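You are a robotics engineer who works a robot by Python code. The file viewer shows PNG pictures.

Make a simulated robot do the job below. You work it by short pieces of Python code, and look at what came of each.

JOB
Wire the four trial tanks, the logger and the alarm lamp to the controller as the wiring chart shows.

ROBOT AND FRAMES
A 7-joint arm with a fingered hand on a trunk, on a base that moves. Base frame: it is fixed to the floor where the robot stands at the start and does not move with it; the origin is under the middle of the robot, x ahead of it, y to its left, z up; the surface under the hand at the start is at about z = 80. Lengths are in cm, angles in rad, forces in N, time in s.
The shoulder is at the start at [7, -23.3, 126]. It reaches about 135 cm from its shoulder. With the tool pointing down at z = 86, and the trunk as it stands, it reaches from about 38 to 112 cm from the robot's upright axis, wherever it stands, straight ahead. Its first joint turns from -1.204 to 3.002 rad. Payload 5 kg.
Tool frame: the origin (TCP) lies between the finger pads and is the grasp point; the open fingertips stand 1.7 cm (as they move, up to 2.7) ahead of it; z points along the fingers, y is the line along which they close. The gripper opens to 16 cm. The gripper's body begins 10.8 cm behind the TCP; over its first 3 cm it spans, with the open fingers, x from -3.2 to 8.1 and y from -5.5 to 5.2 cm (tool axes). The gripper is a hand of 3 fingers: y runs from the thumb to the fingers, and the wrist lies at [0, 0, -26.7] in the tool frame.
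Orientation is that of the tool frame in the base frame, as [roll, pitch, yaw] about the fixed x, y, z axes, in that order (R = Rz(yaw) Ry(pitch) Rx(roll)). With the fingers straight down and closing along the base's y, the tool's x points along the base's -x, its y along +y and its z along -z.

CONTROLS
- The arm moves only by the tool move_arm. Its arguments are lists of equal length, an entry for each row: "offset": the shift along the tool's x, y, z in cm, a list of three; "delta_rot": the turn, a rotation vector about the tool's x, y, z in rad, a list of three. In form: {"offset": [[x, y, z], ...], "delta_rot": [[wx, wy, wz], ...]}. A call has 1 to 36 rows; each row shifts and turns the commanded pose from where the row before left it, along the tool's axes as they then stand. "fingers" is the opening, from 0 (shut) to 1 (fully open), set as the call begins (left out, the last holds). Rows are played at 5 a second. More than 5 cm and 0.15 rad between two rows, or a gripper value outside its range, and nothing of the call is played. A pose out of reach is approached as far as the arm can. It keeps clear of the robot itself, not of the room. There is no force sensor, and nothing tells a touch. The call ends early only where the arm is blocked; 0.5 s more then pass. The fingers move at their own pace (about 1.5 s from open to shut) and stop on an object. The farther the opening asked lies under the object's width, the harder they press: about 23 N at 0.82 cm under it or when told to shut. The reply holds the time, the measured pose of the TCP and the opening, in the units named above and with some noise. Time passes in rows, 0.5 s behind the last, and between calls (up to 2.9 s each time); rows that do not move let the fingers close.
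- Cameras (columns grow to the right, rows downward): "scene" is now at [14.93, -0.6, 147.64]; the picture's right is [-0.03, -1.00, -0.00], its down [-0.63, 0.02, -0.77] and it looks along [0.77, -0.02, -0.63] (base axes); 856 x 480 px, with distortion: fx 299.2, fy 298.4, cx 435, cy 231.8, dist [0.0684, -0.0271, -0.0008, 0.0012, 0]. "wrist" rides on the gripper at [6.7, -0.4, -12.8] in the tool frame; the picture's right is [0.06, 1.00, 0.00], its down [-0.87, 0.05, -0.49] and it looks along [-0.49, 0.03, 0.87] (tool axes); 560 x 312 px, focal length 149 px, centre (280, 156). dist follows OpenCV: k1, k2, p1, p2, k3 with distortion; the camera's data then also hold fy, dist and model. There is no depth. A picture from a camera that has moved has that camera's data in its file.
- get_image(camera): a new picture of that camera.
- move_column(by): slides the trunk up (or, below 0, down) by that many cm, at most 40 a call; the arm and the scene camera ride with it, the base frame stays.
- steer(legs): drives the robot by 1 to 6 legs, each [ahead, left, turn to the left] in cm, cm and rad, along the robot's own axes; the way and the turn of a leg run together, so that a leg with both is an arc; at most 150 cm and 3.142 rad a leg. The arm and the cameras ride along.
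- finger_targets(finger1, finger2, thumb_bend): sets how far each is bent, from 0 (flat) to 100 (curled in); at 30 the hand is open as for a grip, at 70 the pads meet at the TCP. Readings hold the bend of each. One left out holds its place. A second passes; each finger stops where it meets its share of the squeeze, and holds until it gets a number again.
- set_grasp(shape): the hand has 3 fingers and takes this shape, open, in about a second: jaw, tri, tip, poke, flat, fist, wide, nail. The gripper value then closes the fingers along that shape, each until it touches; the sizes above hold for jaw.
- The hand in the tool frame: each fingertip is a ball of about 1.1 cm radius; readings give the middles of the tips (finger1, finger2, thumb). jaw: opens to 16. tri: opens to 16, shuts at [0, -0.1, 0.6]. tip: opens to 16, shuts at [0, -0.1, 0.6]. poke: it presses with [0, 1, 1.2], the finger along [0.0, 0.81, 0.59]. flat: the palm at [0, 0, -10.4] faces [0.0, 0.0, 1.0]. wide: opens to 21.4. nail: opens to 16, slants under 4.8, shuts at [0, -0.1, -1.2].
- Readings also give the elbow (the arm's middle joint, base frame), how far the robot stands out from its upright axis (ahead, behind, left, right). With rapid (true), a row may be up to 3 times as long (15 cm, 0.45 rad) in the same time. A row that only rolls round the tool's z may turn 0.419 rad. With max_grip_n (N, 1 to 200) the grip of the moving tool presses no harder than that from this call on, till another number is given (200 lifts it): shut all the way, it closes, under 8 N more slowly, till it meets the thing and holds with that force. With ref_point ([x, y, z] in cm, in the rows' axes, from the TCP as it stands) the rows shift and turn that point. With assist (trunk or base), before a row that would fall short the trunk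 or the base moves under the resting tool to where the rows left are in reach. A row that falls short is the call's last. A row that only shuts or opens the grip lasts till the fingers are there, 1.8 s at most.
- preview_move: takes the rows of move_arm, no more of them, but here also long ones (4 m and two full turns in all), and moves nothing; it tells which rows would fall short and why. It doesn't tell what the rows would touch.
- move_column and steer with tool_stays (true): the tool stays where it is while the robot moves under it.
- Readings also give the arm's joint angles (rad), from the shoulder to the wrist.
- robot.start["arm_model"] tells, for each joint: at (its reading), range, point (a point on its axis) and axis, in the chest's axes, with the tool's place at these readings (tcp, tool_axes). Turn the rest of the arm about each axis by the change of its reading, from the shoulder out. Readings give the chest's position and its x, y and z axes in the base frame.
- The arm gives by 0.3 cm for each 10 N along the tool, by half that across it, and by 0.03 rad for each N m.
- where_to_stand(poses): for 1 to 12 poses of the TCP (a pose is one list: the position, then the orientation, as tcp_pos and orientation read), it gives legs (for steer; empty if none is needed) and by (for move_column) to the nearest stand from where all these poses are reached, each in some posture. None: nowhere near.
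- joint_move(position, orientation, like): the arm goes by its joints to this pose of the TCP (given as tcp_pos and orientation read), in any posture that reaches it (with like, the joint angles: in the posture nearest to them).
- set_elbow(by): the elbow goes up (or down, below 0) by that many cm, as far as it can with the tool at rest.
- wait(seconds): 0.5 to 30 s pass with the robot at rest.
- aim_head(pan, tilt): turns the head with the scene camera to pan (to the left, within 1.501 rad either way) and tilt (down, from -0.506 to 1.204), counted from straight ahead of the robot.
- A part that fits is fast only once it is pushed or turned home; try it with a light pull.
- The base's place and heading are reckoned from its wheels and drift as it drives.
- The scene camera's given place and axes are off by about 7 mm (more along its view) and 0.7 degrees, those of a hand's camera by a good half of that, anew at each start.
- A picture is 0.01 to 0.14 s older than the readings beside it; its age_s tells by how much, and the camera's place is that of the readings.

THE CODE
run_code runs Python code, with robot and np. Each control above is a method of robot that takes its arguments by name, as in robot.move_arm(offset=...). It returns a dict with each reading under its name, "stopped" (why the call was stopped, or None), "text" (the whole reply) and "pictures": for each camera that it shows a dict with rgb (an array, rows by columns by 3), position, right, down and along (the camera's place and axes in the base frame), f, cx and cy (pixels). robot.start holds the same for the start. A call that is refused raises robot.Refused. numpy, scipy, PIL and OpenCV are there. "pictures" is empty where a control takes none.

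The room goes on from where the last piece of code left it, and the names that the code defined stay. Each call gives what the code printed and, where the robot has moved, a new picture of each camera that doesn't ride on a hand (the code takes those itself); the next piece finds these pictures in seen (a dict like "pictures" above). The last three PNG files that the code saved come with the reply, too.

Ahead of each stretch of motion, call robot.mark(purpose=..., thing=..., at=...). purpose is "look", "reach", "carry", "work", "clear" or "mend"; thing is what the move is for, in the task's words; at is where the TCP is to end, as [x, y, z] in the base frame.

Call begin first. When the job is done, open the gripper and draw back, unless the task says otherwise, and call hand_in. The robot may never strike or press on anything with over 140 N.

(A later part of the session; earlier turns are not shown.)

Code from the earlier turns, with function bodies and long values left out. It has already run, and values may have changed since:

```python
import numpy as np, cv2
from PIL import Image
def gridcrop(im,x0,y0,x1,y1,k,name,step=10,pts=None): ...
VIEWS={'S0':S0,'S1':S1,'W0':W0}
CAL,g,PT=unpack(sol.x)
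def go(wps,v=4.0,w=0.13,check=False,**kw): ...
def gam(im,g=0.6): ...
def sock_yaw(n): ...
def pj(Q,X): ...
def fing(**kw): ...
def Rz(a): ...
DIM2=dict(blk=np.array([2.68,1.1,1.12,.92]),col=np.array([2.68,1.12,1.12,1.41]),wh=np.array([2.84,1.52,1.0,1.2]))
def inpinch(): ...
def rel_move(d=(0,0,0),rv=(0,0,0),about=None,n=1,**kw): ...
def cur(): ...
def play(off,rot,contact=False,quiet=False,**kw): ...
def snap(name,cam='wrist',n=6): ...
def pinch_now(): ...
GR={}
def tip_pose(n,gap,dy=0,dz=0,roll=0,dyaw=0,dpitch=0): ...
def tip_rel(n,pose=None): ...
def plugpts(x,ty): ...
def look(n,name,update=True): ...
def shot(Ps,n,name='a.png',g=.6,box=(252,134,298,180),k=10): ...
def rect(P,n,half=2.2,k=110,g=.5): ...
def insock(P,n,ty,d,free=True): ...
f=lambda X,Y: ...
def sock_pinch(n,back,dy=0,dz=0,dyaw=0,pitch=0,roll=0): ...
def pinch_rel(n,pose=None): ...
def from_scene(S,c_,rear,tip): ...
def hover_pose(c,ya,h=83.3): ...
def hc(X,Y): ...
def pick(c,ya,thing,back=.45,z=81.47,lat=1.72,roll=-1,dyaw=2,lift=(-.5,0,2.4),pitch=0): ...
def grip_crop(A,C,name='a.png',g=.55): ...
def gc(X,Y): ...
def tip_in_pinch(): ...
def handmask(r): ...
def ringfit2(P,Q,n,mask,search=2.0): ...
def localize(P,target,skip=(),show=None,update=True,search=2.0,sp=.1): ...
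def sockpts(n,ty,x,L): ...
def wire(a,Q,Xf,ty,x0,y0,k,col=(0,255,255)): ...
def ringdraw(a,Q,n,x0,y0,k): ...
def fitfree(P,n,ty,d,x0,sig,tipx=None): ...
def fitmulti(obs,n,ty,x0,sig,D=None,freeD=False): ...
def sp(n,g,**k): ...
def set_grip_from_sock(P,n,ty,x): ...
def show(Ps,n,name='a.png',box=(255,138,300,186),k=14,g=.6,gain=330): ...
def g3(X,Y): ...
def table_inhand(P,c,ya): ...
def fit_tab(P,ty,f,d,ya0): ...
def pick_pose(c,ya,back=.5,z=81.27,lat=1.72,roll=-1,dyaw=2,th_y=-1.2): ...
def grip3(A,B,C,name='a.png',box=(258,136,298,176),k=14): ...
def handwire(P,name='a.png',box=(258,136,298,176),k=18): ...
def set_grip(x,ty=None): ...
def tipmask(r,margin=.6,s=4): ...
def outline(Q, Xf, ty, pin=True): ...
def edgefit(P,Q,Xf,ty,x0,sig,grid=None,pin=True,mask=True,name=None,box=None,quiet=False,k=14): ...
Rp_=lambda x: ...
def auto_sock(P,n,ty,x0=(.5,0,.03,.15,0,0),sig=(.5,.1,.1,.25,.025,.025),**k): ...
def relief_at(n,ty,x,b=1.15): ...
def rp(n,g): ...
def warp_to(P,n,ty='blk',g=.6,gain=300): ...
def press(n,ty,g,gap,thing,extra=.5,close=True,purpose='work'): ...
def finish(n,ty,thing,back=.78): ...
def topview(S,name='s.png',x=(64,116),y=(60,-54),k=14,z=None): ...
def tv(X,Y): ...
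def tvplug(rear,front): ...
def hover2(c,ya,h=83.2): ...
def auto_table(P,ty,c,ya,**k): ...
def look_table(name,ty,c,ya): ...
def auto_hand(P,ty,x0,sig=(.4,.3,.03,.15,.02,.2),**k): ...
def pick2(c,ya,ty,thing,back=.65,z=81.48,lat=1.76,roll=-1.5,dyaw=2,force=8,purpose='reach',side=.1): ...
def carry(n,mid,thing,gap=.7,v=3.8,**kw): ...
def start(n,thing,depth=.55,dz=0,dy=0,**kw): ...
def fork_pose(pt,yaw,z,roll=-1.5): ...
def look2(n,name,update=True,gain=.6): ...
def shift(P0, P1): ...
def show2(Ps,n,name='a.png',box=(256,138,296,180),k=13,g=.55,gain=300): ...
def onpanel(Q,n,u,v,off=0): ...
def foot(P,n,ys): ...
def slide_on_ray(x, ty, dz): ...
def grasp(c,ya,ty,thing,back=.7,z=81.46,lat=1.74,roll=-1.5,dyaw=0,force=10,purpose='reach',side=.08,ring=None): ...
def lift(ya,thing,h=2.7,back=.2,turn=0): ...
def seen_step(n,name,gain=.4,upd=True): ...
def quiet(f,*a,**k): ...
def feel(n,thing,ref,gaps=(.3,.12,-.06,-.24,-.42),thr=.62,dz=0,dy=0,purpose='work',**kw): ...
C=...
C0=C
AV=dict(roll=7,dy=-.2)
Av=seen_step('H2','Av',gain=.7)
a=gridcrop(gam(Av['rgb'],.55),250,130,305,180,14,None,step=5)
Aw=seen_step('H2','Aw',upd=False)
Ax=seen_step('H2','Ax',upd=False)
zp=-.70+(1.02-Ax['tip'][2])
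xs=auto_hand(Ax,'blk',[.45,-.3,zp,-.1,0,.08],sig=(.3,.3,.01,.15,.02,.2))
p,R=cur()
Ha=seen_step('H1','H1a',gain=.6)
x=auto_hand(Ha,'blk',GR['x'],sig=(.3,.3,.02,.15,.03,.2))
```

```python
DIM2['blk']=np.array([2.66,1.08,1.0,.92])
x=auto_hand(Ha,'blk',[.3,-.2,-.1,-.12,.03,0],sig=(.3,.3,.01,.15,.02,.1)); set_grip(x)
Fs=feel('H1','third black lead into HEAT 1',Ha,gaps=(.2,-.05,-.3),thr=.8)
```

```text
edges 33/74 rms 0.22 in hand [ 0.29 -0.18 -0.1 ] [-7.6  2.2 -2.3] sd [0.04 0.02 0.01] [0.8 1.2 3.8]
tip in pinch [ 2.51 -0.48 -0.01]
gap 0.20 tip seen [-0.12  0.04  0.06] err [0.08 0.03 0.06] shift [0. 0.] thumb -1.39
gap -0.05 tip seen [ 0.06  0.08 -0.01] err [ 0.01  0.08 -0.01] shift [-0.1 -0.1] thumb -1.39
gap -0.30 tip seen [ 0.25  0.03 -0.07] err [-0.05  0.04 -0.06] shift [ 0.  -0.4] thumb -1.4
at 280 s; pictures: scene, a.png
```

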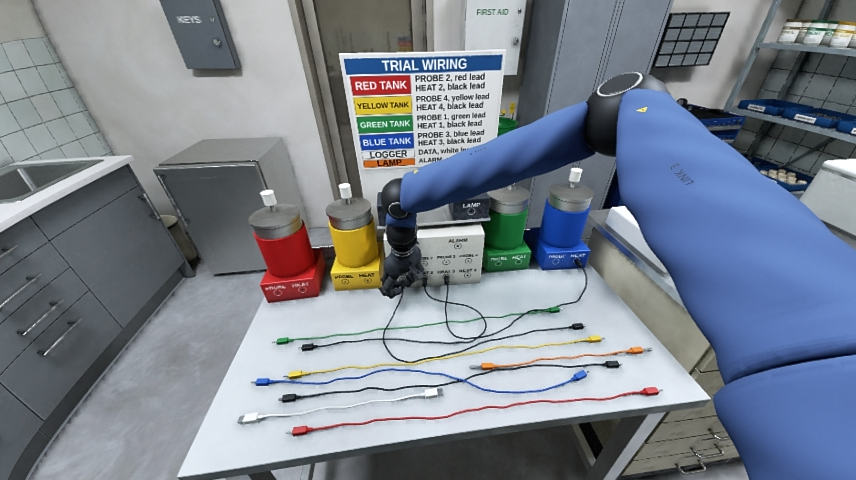

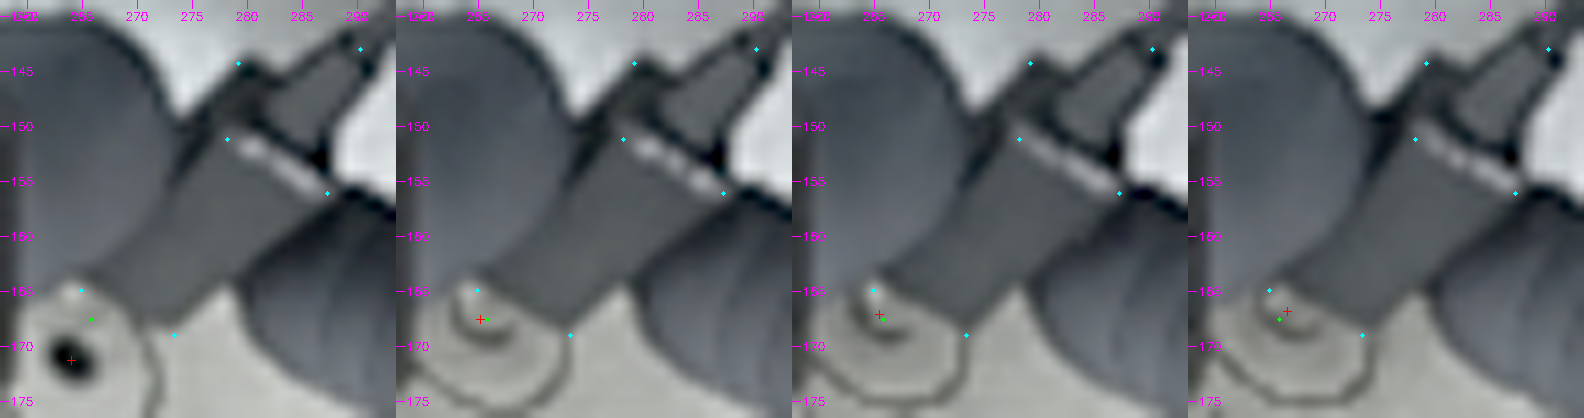

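```python
Fs2=feel('H1','third black lead into HEAT 1',Ha,gaps=(-.55,),thr=5,dy=-.03)
Image.fromarray(np.hstack([warp_to(P,'H1') for P in (Fs[-1],Fs2[-1])]+[warp_to(VIEWS['H2d'],'H2')])).save('b.png')
```

```text
gap -0.55 tip seen [ 0.45 -0.03 -0.  ] err [-0.1   0.01 -0.  ] shift [ 0.5 -0.5] thumb -1.4
at 280 s; pictures: scene, a.png, b.png
```

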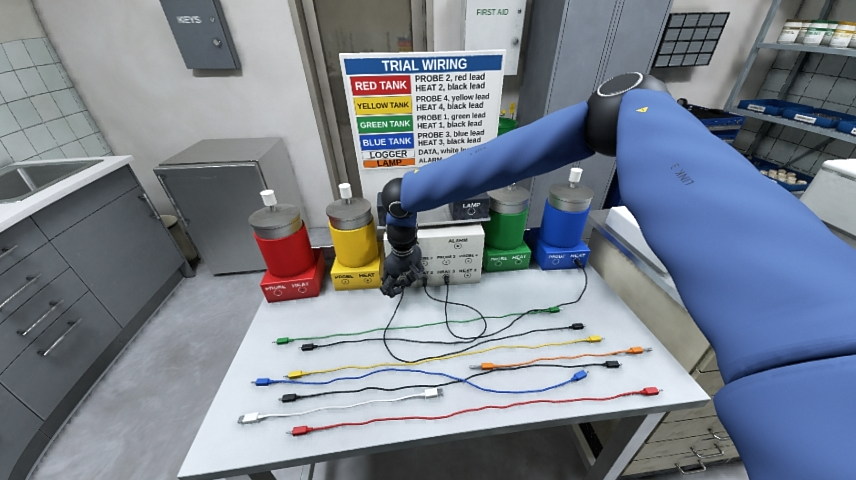

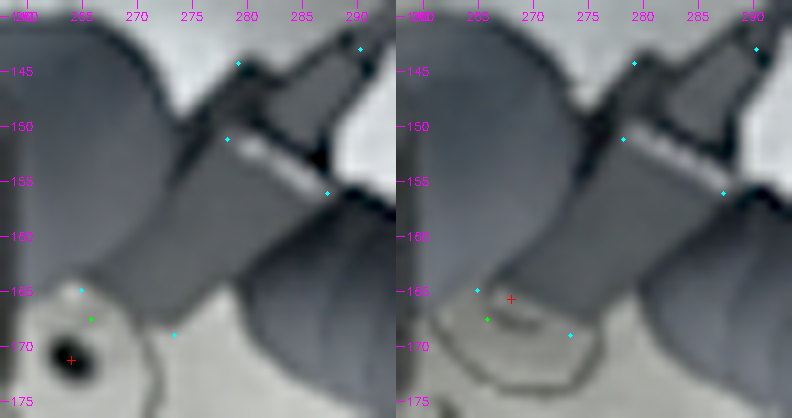

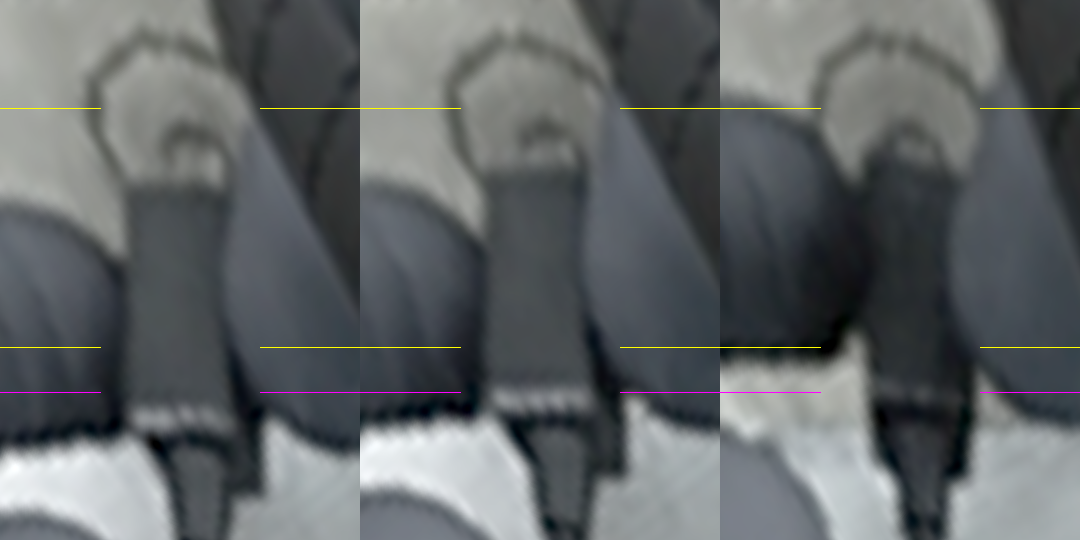

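```python
Fs3=feel('H1','third black lead into HEAT 1',Ha,gaps=(-.75,),thr=5,dy=-.03,dyaw=-1)
robot.mark(purpose='work',thing='press the black plug home in HEAT 1',at=sock_pinch('H1',3.6)[0].round(1).tolist())
fing(finger2=65,thumb_bend=68)
He=snap('H1e',n=8); localize(He,'H1',update=True)
Image.fromarray(np.hstack([warp_to(P,'H1') for P in (Fs2[-1],Fs3[-1],He)])).save('b.png')
```

```text
gap -0.75 tip seen [ 0.73 -0.05 -0.05] err [-0.02 -0.01 -0.05] shift [ 2.4 -2.6] thumb -1.29
t 281.8 bend [66.0, 66.0, 68.0] tips [[1.54, 2.74, -1.17], [-1.47, 2.03, 0.45], [0.04, -1.13, 0.11]] d 3.52 
rings P1 1.00(0.0,-0.0) P3 0.78(0.0,-0.0) H1 0.39(-0.2,0.1) | seen-cmd [ 0.01  0.01 -0.03] [ 0. -0. -0.]
at 282 s; pictures: scene, a.png, b.png
```

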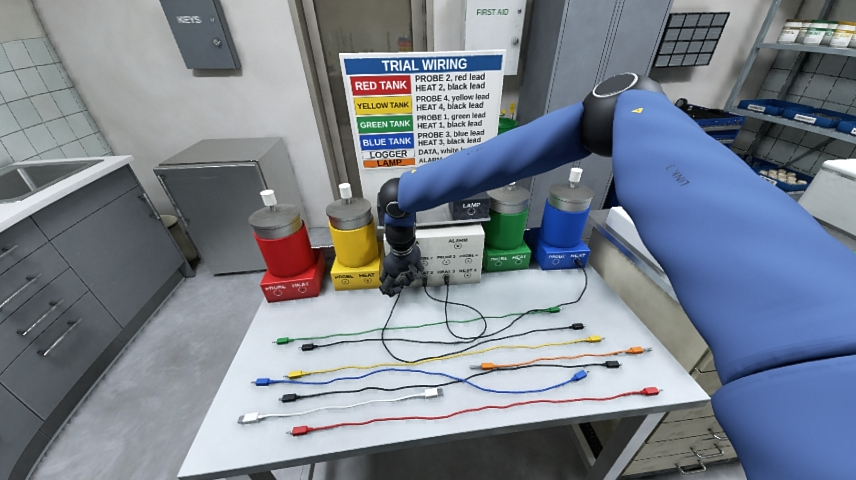

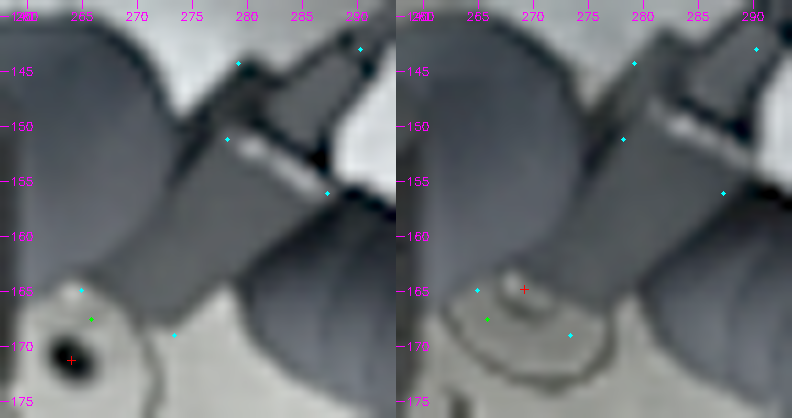

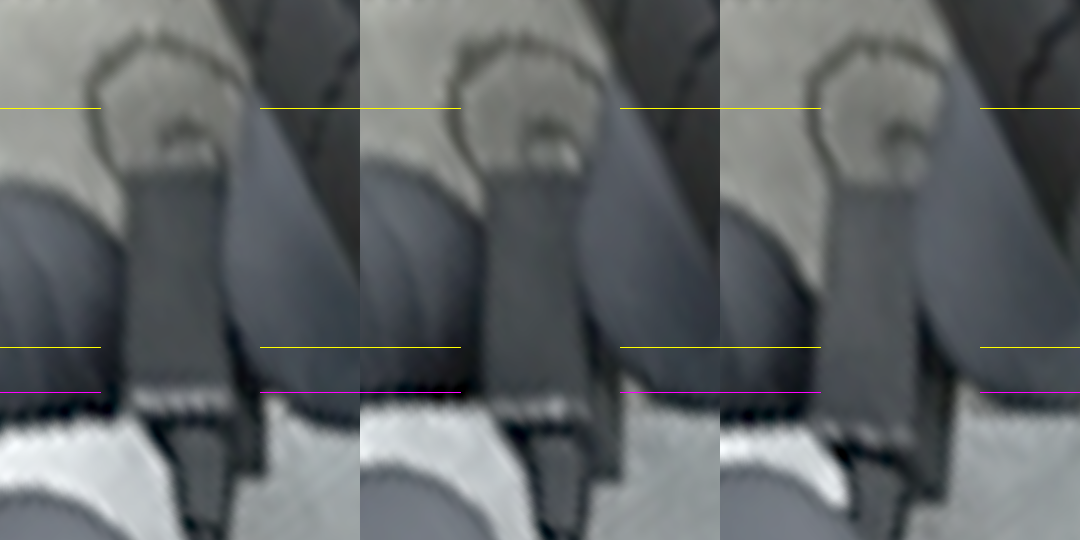

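```python
a=gridcrop(gam(He['rgb'],.55),260,132,300,176,18,'a.png',step=5); print(pinch_rel('H1'),pinch_now())
```

```text
[-1.8   0.16  0.07] (array([108.454,  16.004,  84.032]), array([ 3.816, -2.123,  0.304]))
at 282 s; pictures: a.png
```

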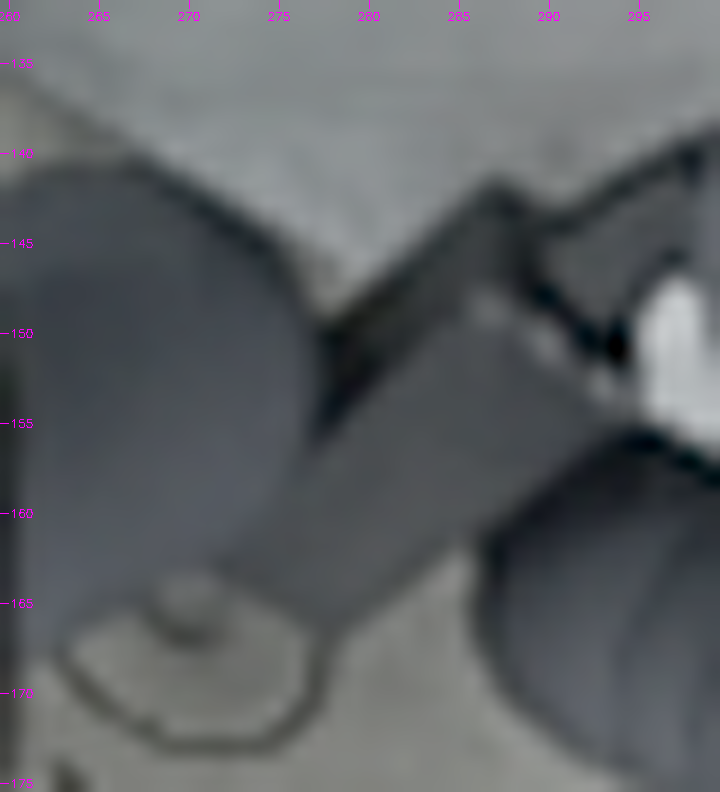

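```python
oe=(He,{(-1,-1,1):(286.3,147.5),(-1,1,1):(294.8,154),(1,1,1):(277.8,167),(-1,-1,-1):(287.2,141.3)})
x=fitmulti([oe],'H1','blk',[.8,0,0,0,0,0],[.6,.3,.3,.2,.03,.03])
gp=(sockpts('H1','blk',x,[[-.65,0,0]])[0]-PT['H1'])@Rz(np.degrees(sock_yaw('H1'))); print(gp)
```

```text
gap 0.94+-0.08 ypr [-7.2  1.6  1.1] [1.  1.8 2.4] off [0.02 0.01] [] tip,c,r [[-0.02, 0.02, 0.01], [-2.25, 0.3, -0.05], [-4.76, 0.62, -0.12]] 
  res [ 0.1  0.2 -0.1 -0.1 -0.3 -0.4  0.1 -0. ]
[-2.893  0.381 -0.069]
at 282 s; pictures: none, as the robot has not moved
```

```python
robot.mark(purpose='mend',thing='third black lead: regrip firmly at HEAT 1',at=(cur()[0]+[-.6,0,0]).round(1).tolist())
play([[0,0,0]],[[0,0,0]],contact=True,quiet=True,max_grip_n=200)
fing(finger2=75,thumb_bend=70)
rel_move([-.7,0,0],n=2)
Hf=seen_step('H1','H1g',gain=.6); print(inpinch().tolist())
x=auto_hand(Hf,'blk',[-.4,0,-.1,-.15,.03,0],sig=(.3,.3,.01,.15,.03,.15))
Image.fromarray(np.hstack([gridcrop(gam(Hf['rgb'],.55),258,132,298,174,14,None,step=5),Hf['fitim']])).save('a.png')
```

```text
t 283.7 bend [66.0, 70.0, 69.0] tips [[1.54, 2.74, -1.17], [-1.53, 1.3, 0.31], [-0.03, -1.49, 0.54]] d 3.18 
t 284.5 meas-cmd [ 0.02 -0.12  0.08] [-0.2  0.2  0.2] tcp [106.99  15.57  84.4 ] tips [[1.54, 2.74, -1.17], [-1.5, 1.29, 0.34], [0.04, -1.3, 0.61]] w 3.23 
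rings P1 0.99(-0.0,0.0) P3 1.00(0.0,0.0) H1 0.40(0.1,-0.1) H4 0.68(-0.0,-0.1) | seen-cmd [ 0.04 -0.    0.04] [-0.1  0.1 -0. ]
[[-3.54, 1.55, 0.61], [0.13, 1.42, 0.29], [-0.15, -1.57, -0.1]]
edges 36/78 rms 0.20 in hand [-0.78  0.2  -0.1 ] [-8.5  4.6 -1.1] sd [0.03 0.02 0.01] [1.6 2.1 3.6]
at 285 s; pictures: scene, a.png
```

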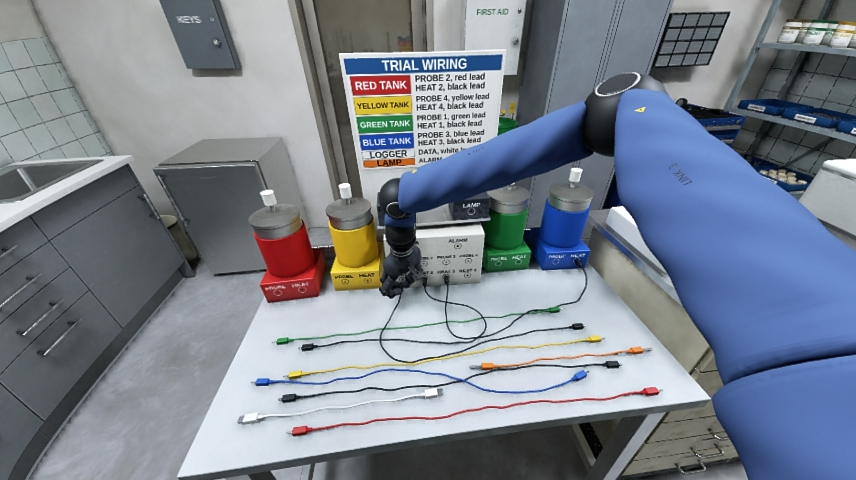

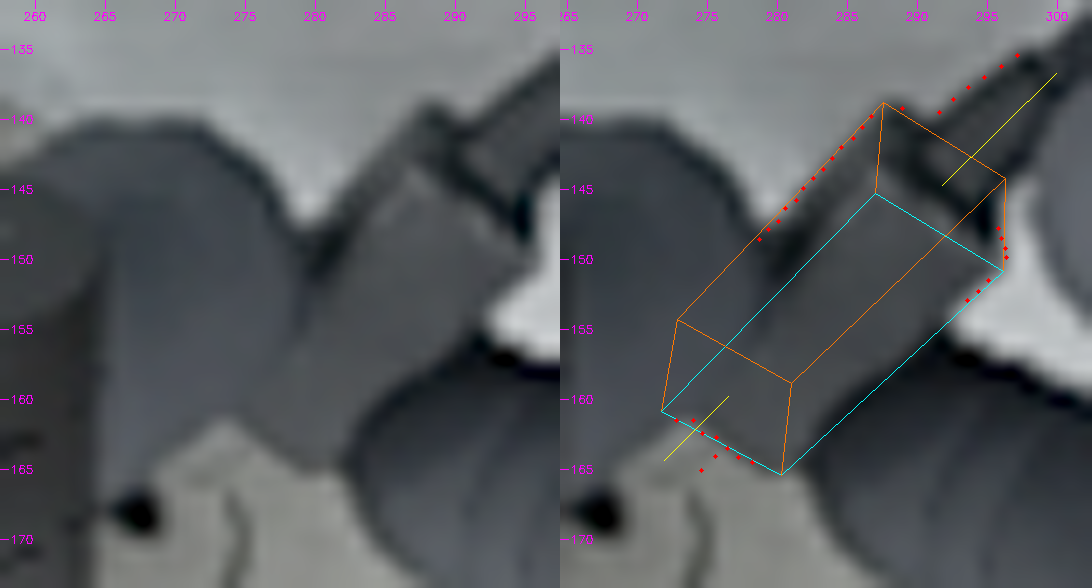

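```python
x[4]=np.radians(3); set_grip(x); x=slide_on_ray(x,'blk',-.06-tip_in_pinch()[2]); set_grip(x)
ANG=dict(dyaw=-4,dpitch=8)
robot.mark(purpose='work',thing='third black lead into HEAT 1',at=tip_pose('H1',-.4,**ANG)[0].round(1).tolist())
go([tip_pose('H1',.4,**ANG)],v=.6,w=.08)
Ha=seen_step('H1','H1a',gain=.6); shift(Hf,Ha); print(pinch_now(),pinch_rel('H1'))
Fs=feel('H1','third black lead into HEAT 1',Ha,gaps=(.15,-.05,-.25),thr=.7,**ANG)
```

```text
tip in pinch [ 1.44 -0.13  0.02]
tip in pinch [ 1.54 -0.11 -0.06]
t 285.7 meas-cmd [ 0.   -0.04  0.04] [0.1 0.1 0.1] tcp [107.49  15.44  84.16] tips [[1.54, 2.74, -1.17], [-1.52, 1.69, 0.47], [0.04, -0.83, 0.27]] w 2.72 
rings P1 1.00(-0.1,0.1) P3 1.00(0.1,-0.1) H1 0.39(0.3,0.1) H4 0.89(-0.1,0.0) | seen-cmd [ 0.04 -0.03  0.02] [ 0.1  0.1 -0.2]
plug shift px [0.875 0.   ] match 0.79
(array([108.329,  15.807,  83.913]), array([ 1.745,  4.892, -0.685])) [-1.92 -0.05 -0.05]
gap 0.15 tip seen [-0.16 -0.02 -0.03] err [-0.01 -0.02 -0.03] shift [0. 0.] thumb -0.83
gap -0.05 tip seen [ 0.03 -0.02 -0.04] err [-0.02 -0.02 -0.04] shift [0.8 0. ] thumb -0.83
held back
at 287 s; pictures: scene, a.png
```

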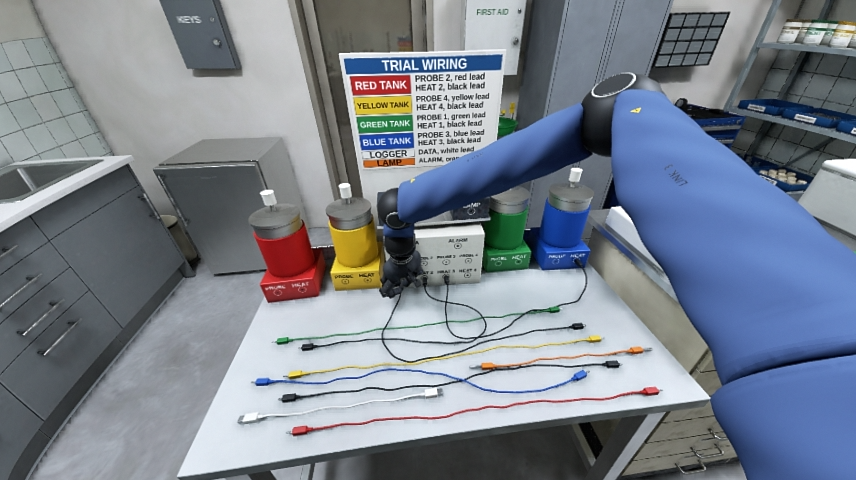

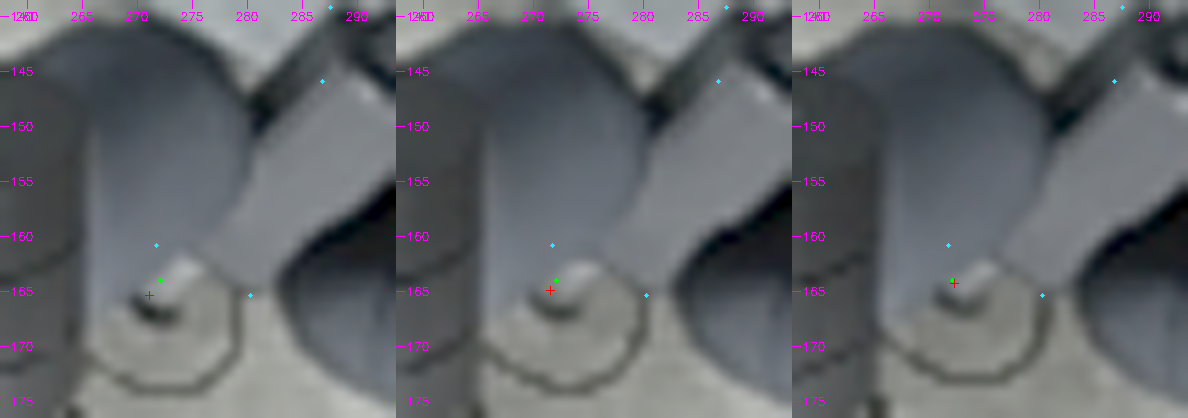

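```python
ims=[]
for P in (Ha,Fs[1],Fs[-1]):
    xc=auto_hand(P,'blk',GR['x']+[0,.1,0,0,0,0],sig=(.3,.3,.01,.15,.03,.1)); u=plugpts(xc,'blk')[5]; print('tip px',u.round(1),'ray on panel',onpanel(P['Q'],'H1',*u).round(2)); ims.append(P['fitim'])
Image.fromarray(np.hstack(ims)).save('a.png')
def panelview(P,n,half=1.3,k=150):
    ya=sock_yaw(n); ey=np.array([-np.sin(ya),np.cos(ya),0]); N=int(2*half*k); gy,gz=np.meshgrid(np.linspace(half,-half,N),np.linspace(half,-half,N))
    uv=pj(P['Q'],PT[n]+gy.reshape(-1,1)*ey+gz.reshape(-1,1)*np.array([0,0,1.])).reshape(N,N,2).astype(np.float32)
    a=cv2.remap(np.clip((P['rgb']/255.)**.7*400,0,255).astype(np.uint8),uv[...,0],uv[...,1],cv2.INTER_CUBIC)
    cv2.drawMarker(a,(N//2,N//2),(255,0,0),cv2.MARKER_CROSS,12,1); cv2.circle(a,(N//2,N//2),int(.3*k),(255,255,0),1); return a
Image.fromarray(np.hstack([panelview(P,'H1') for P in (Ha,Fs[1],Fs[-1],Fs2[-1])])).save('b.png')
```

```text
edges 28/78 rms 0.31 in hand [-0.83  0.28 -0.18] [-9.2  3.7 -6.4] sd [0.05 0.03 0.01] [1.4 1.8 5.5]
tip px [272.7 163.5] ray on panel [-0.    0.13 -0.33]
edges 27/78 rms 0.28 in hand [-0.85  0.27 -0.18] [-9.5  3.5 -5.4] sd [0.05 0.03 0.01] [1.4 1.7 5.4]
tip px [272.7 163.3] ray on panel [ 0.    0.08 -0.26]
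edges 27/78 rms 0.27 in hand [-0.91  0.31 -0.18] [-10.    3.2  -7.1] sd [0.05 0.03 0.01] [1.3 1.6 6.4]
tip px [273.1 163. ] ray on panel [ 0.    0.05 -0.2 ]
at 287 s; pictures: a.png, b.png
```

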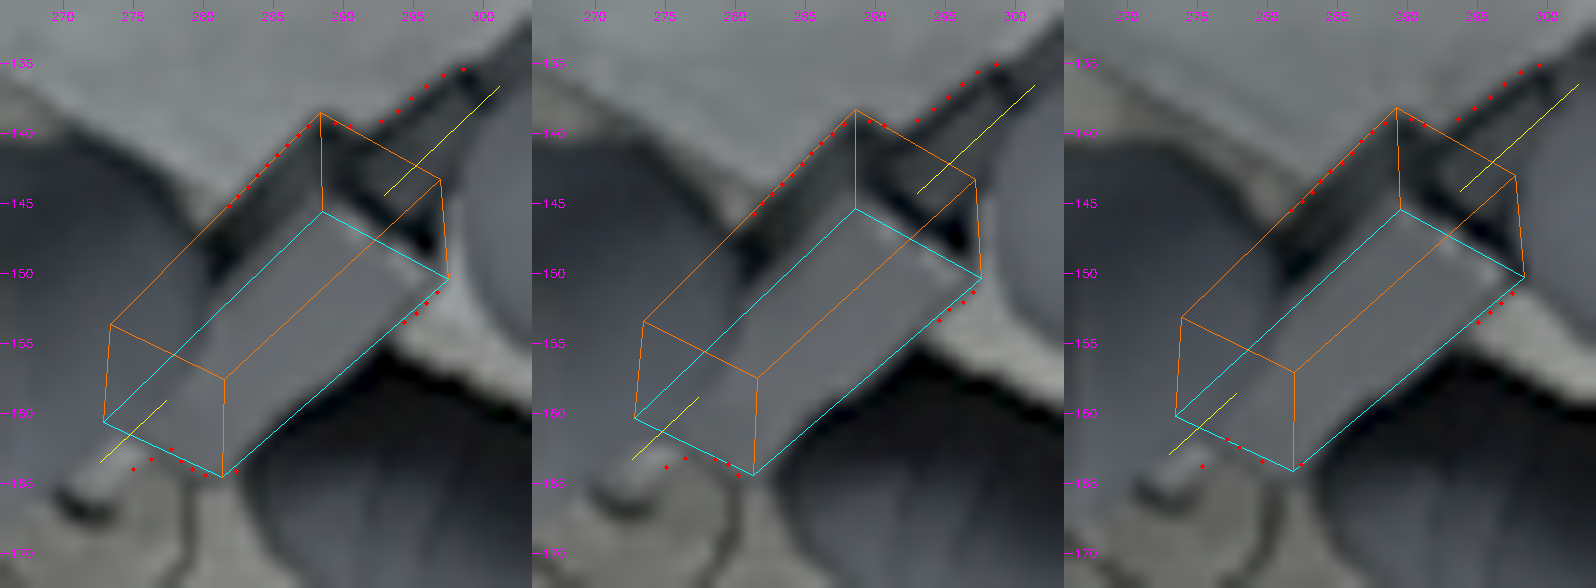

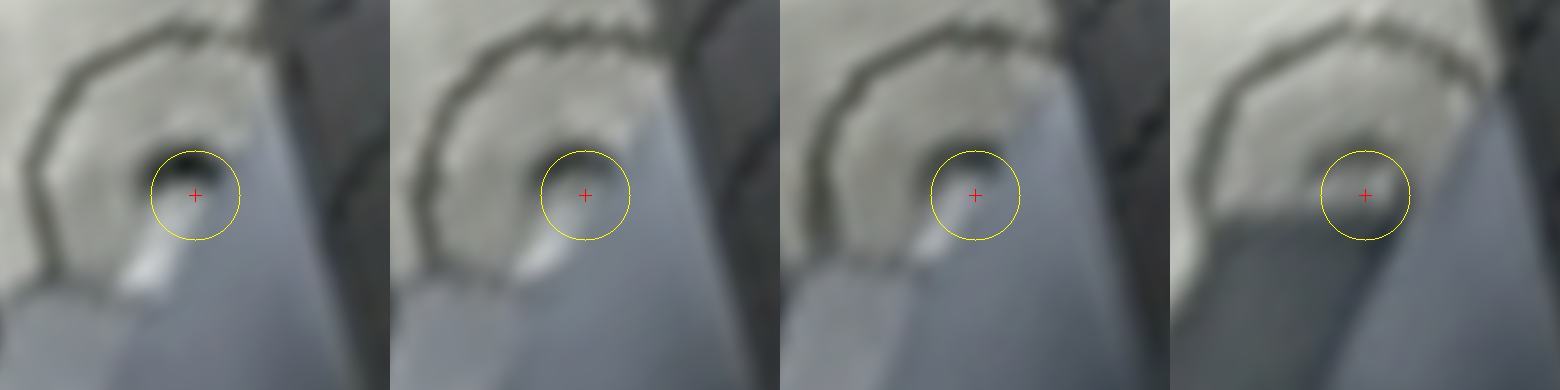

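```python
ANG=dict(dyaw=-5,dpitch=8)
Fs2=feel('H1','third black lead into HEAT 1',Ha,gaps=(-.5,),thr=9,dz=.06,dy=-.06,**ANG)
print(inpinch().tolist(),pinch_rel('H1',Fs2[-1]['true']))
Image.fromarray(np.hstack([warp_to(P,'H1') for P in (Fs[-1],Fs2[-1])]+[warp_to(VIEWS['H2d'],'H2')])).save('b.png')
```

```text
gap -0.50 tip seen [0.22 0.22 0.18] err [-0.26  0.29  0.11] shift [-6.  -0.9] thumb -0.55
[[-3.54, 1.55, 0.61], [-0.03, 1.97, 0.04], [-0.53, -0.87, 0.16]] [-1.32  0.23  0.1 ]
at 288 s; pictures: scene, a.png, b.png
```

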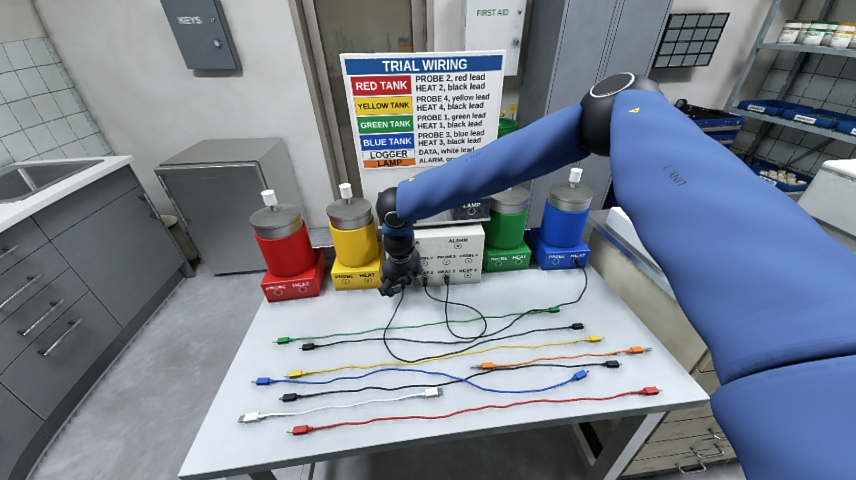

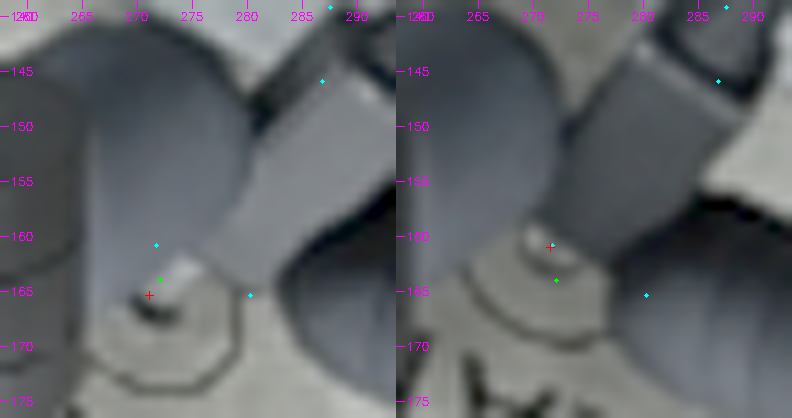

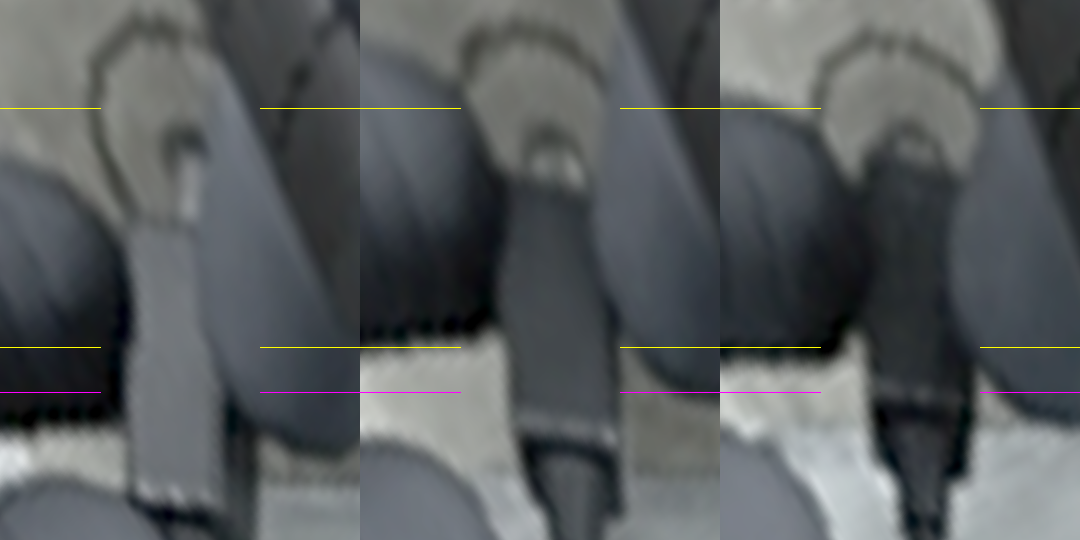

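```python
P=snap('H1h',n=6); pose=localize(P,'H1',update=False); e=pose[0]-cur()[0]
rel_move(e*.85,contact=True)
P2=snap('H1i',n=6); localize(P2,'H1',update=False)
fing(finger2=65,thumb_bend=68.5)
He=snap('H1e',n=8); localize(He,'H1',update=False)
Image.fromarray(np.hstack([warp_to(P_,'H1') for P_ in (P,P2,He)])).save('b.png')
a=gridcrop(gam(He['rgb'],.55),260,132,300,176,18,'a.png',step=5); print(pinch_rel('H1'))
```

```text
rings P1 0.65(0.0,0.9) P3 0.72(0.1,-0.4) H4 0.77(-0.1,0.1) | seen-cmd [-0.15  0.2   0.11] [ 0.1 -0.  -0. ]
t 289.0 meas-cmd [ 0.01 -0.2  -0.01] [ 0.1 -0.1  0.4] tcp [108.16  15.66  84.34] tips [[1.54, 2.74, -1.17], [-1.45, 1.32, 0.28], [0.0, -1.26, 0.46]] w 3.15 
rings P1 1.00(-0.0,-0.0) P3 1.00(-0.0,-0.0) H1 0.33(0.3,0.0) H4 0.80(0.0,0.2) | seen-cmd [ 0.08 -0.09 -0.04] [ 0.1 -0.1  0.2]
t 290.3 bend [65.0, 65.0, 70.0] tips [[1.49, 2.87, -1.11], [-1.58, 2.25, 0.33], [-0.02, -1.58, 0.64]] d 4.15 
rings P1 0.74(-0.0,-0.0) P3 0.66(0.0,-0.5) H1 0.36(0.1,0.4) H4 0.79(-0.1,0.2) | seen-cmd [-0.03 -0.08  0.11] [ 0.  -0.1 -0.1]
[-1.28  0.21  0.12]
at 290 s; pictures: scene, b.png, a.png
```

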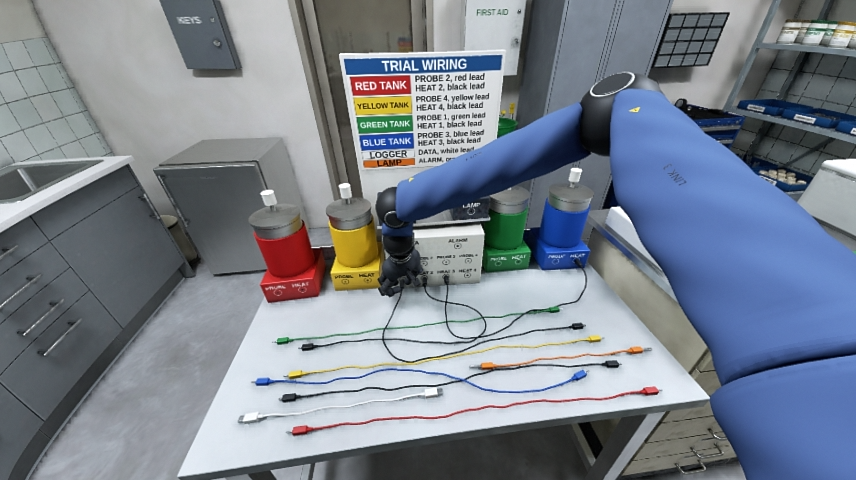

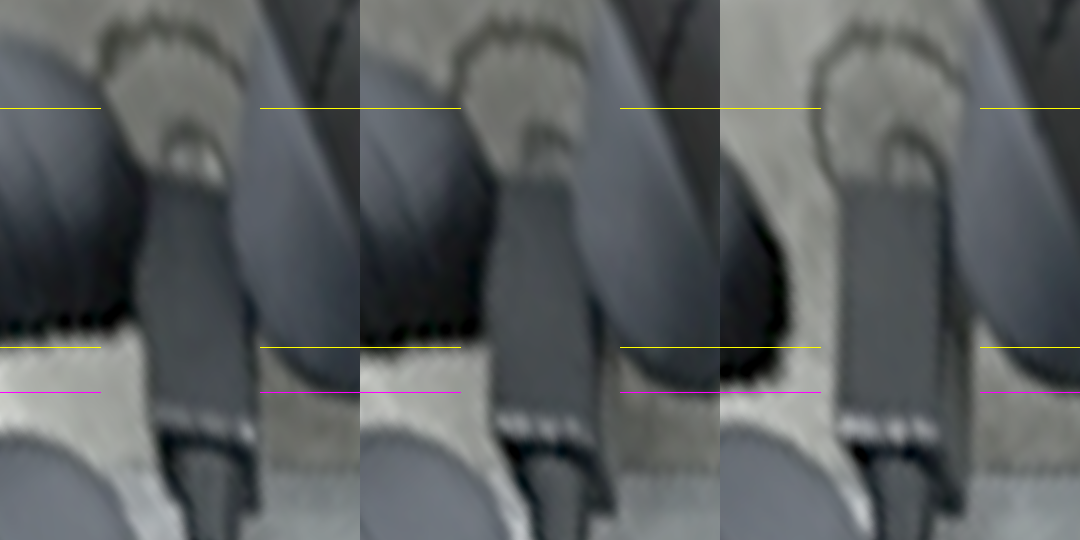

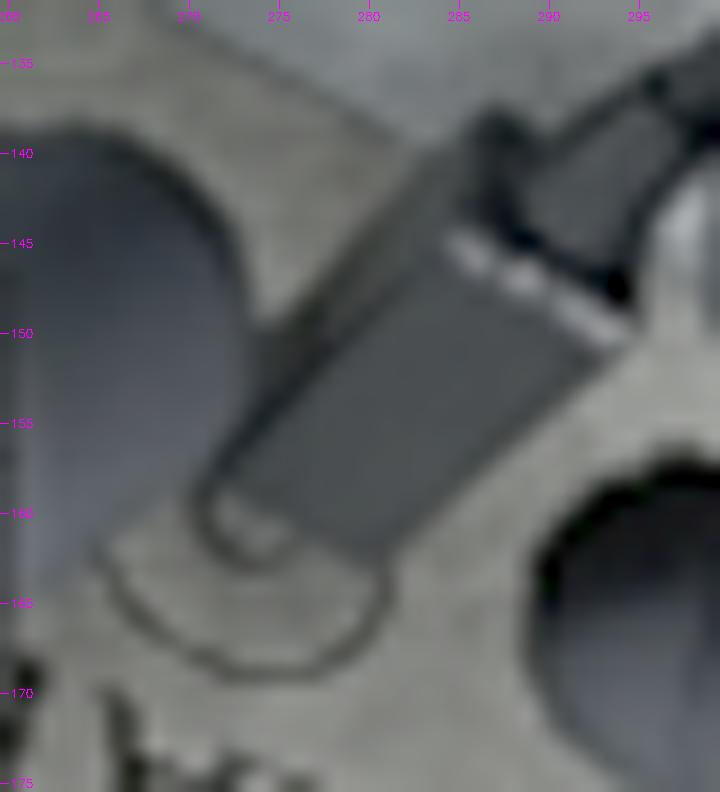

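```python
import inspect, types
names=[k for k,v in globals().items() if isinstance(v,types.FunctionType)]
print(DIM2, list(VIEWS)[-8:])
P=snap('H1f',n=8); localize(P,'H1',update=False); print(pinch_rel('H1'),pinch_rel('H1',P['true']))
a=gridcrop(np.clip((P['rgb']/255.)**.55*300,0,255).astype(np.uint8),258,126,310,178,14,None,step=5); ringdraw(a,P['Q'],'H1',258,126,14)
Image.fromarray(a).save('a.png'); Image.fromarray(cv2.resize(P['rgb'],None,fx=2,fy=2,interpolation=cv2.INTER_CUBIC)).save('b.png')
```

```text
{'blk': array([2.66, 1.08, 1.  , 0.92]), 'col': array([2.68, 1.12, 1.12, 1.41]), 'wh': array([2.84, 1.52, 1.  , 1.2 ]), 'or': array([2.68, 1.15, 1.1 , 3.  ])} ['Wh7', 'Av', 'Aw', 'Ax', 'H1e', 'H1g', 'H1h', 'H1i']
rings P1 0.75(-0.0,-0.0) P3 0.66(0.0,-0.5) H1 0.36(0.1,0.4) H4 0.79(-0.1,0.2) | seen-cmd [-0.03 -0.08  0.11] [ 0.  -0.1 -0.1]
[-1.28  0.21  0.12] [-1.3   0.13  0.23]
at 290 s; pictures: a.png, b.png
```

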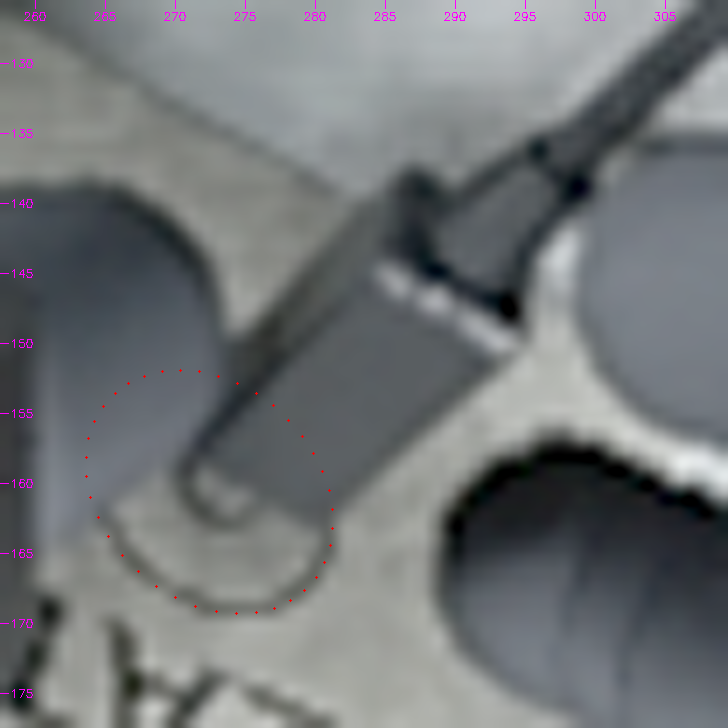

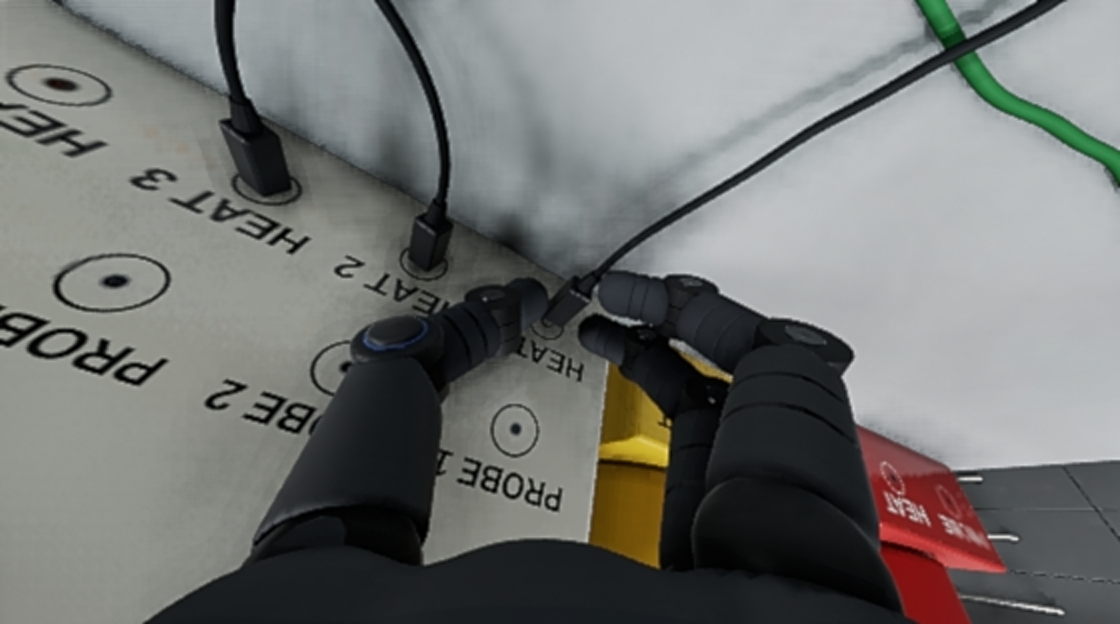

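```python
d={(-1,-1,1):(285,143.8),(-1,1,1):(294.6,149.8),(1,-1,1):(272,158.3),(1,1,1):(280.3,163),(-1,-1,-1):(287,137.5),'r':(297.5,137.5)}
x=fitmulti([(P,d)],'H1','blk',[.6,0,0,0,0,0],[.5,.1,.1,.15,.05,.05])
g=relief_at('H1','blk',x); print(g, rp('H1',g)[0].round(2), cur()[0].round(2), pinch_rel('H1',rp('H1',g)))
Image.fromarray(np.hstack([warp_to(P,'H1','blk')])).save('a.png')
print(inpinch())
```

```text
gap 0.86+-0.09 ypr [-2.   1.   2.2] [0.7 1.3 1.9] off [ 0.07 -0.01] [] tip,c,r [[0.06, 0.07, -0.01], [-2.19, 0.14, -0.04], [-4.72, 0.23, -0.09]] 
  res [-0.2  0.8 -0.2  0.5 -0.5 -0.2 -0.1 -0.1 -0.1 -0.1  0.6 -1. ]
[-4.671  0.23  -0.086] [104.84  15.92  84.03] [108.16  15.66  84.34] [-4.67  0.37 -0.29]
[[-3.53  1.69  0.55]
 [-0.16  2.33  0.2 ]
 [ 0.02 -1.8  -0.07]]
at 290 s; pictures: a.png
```

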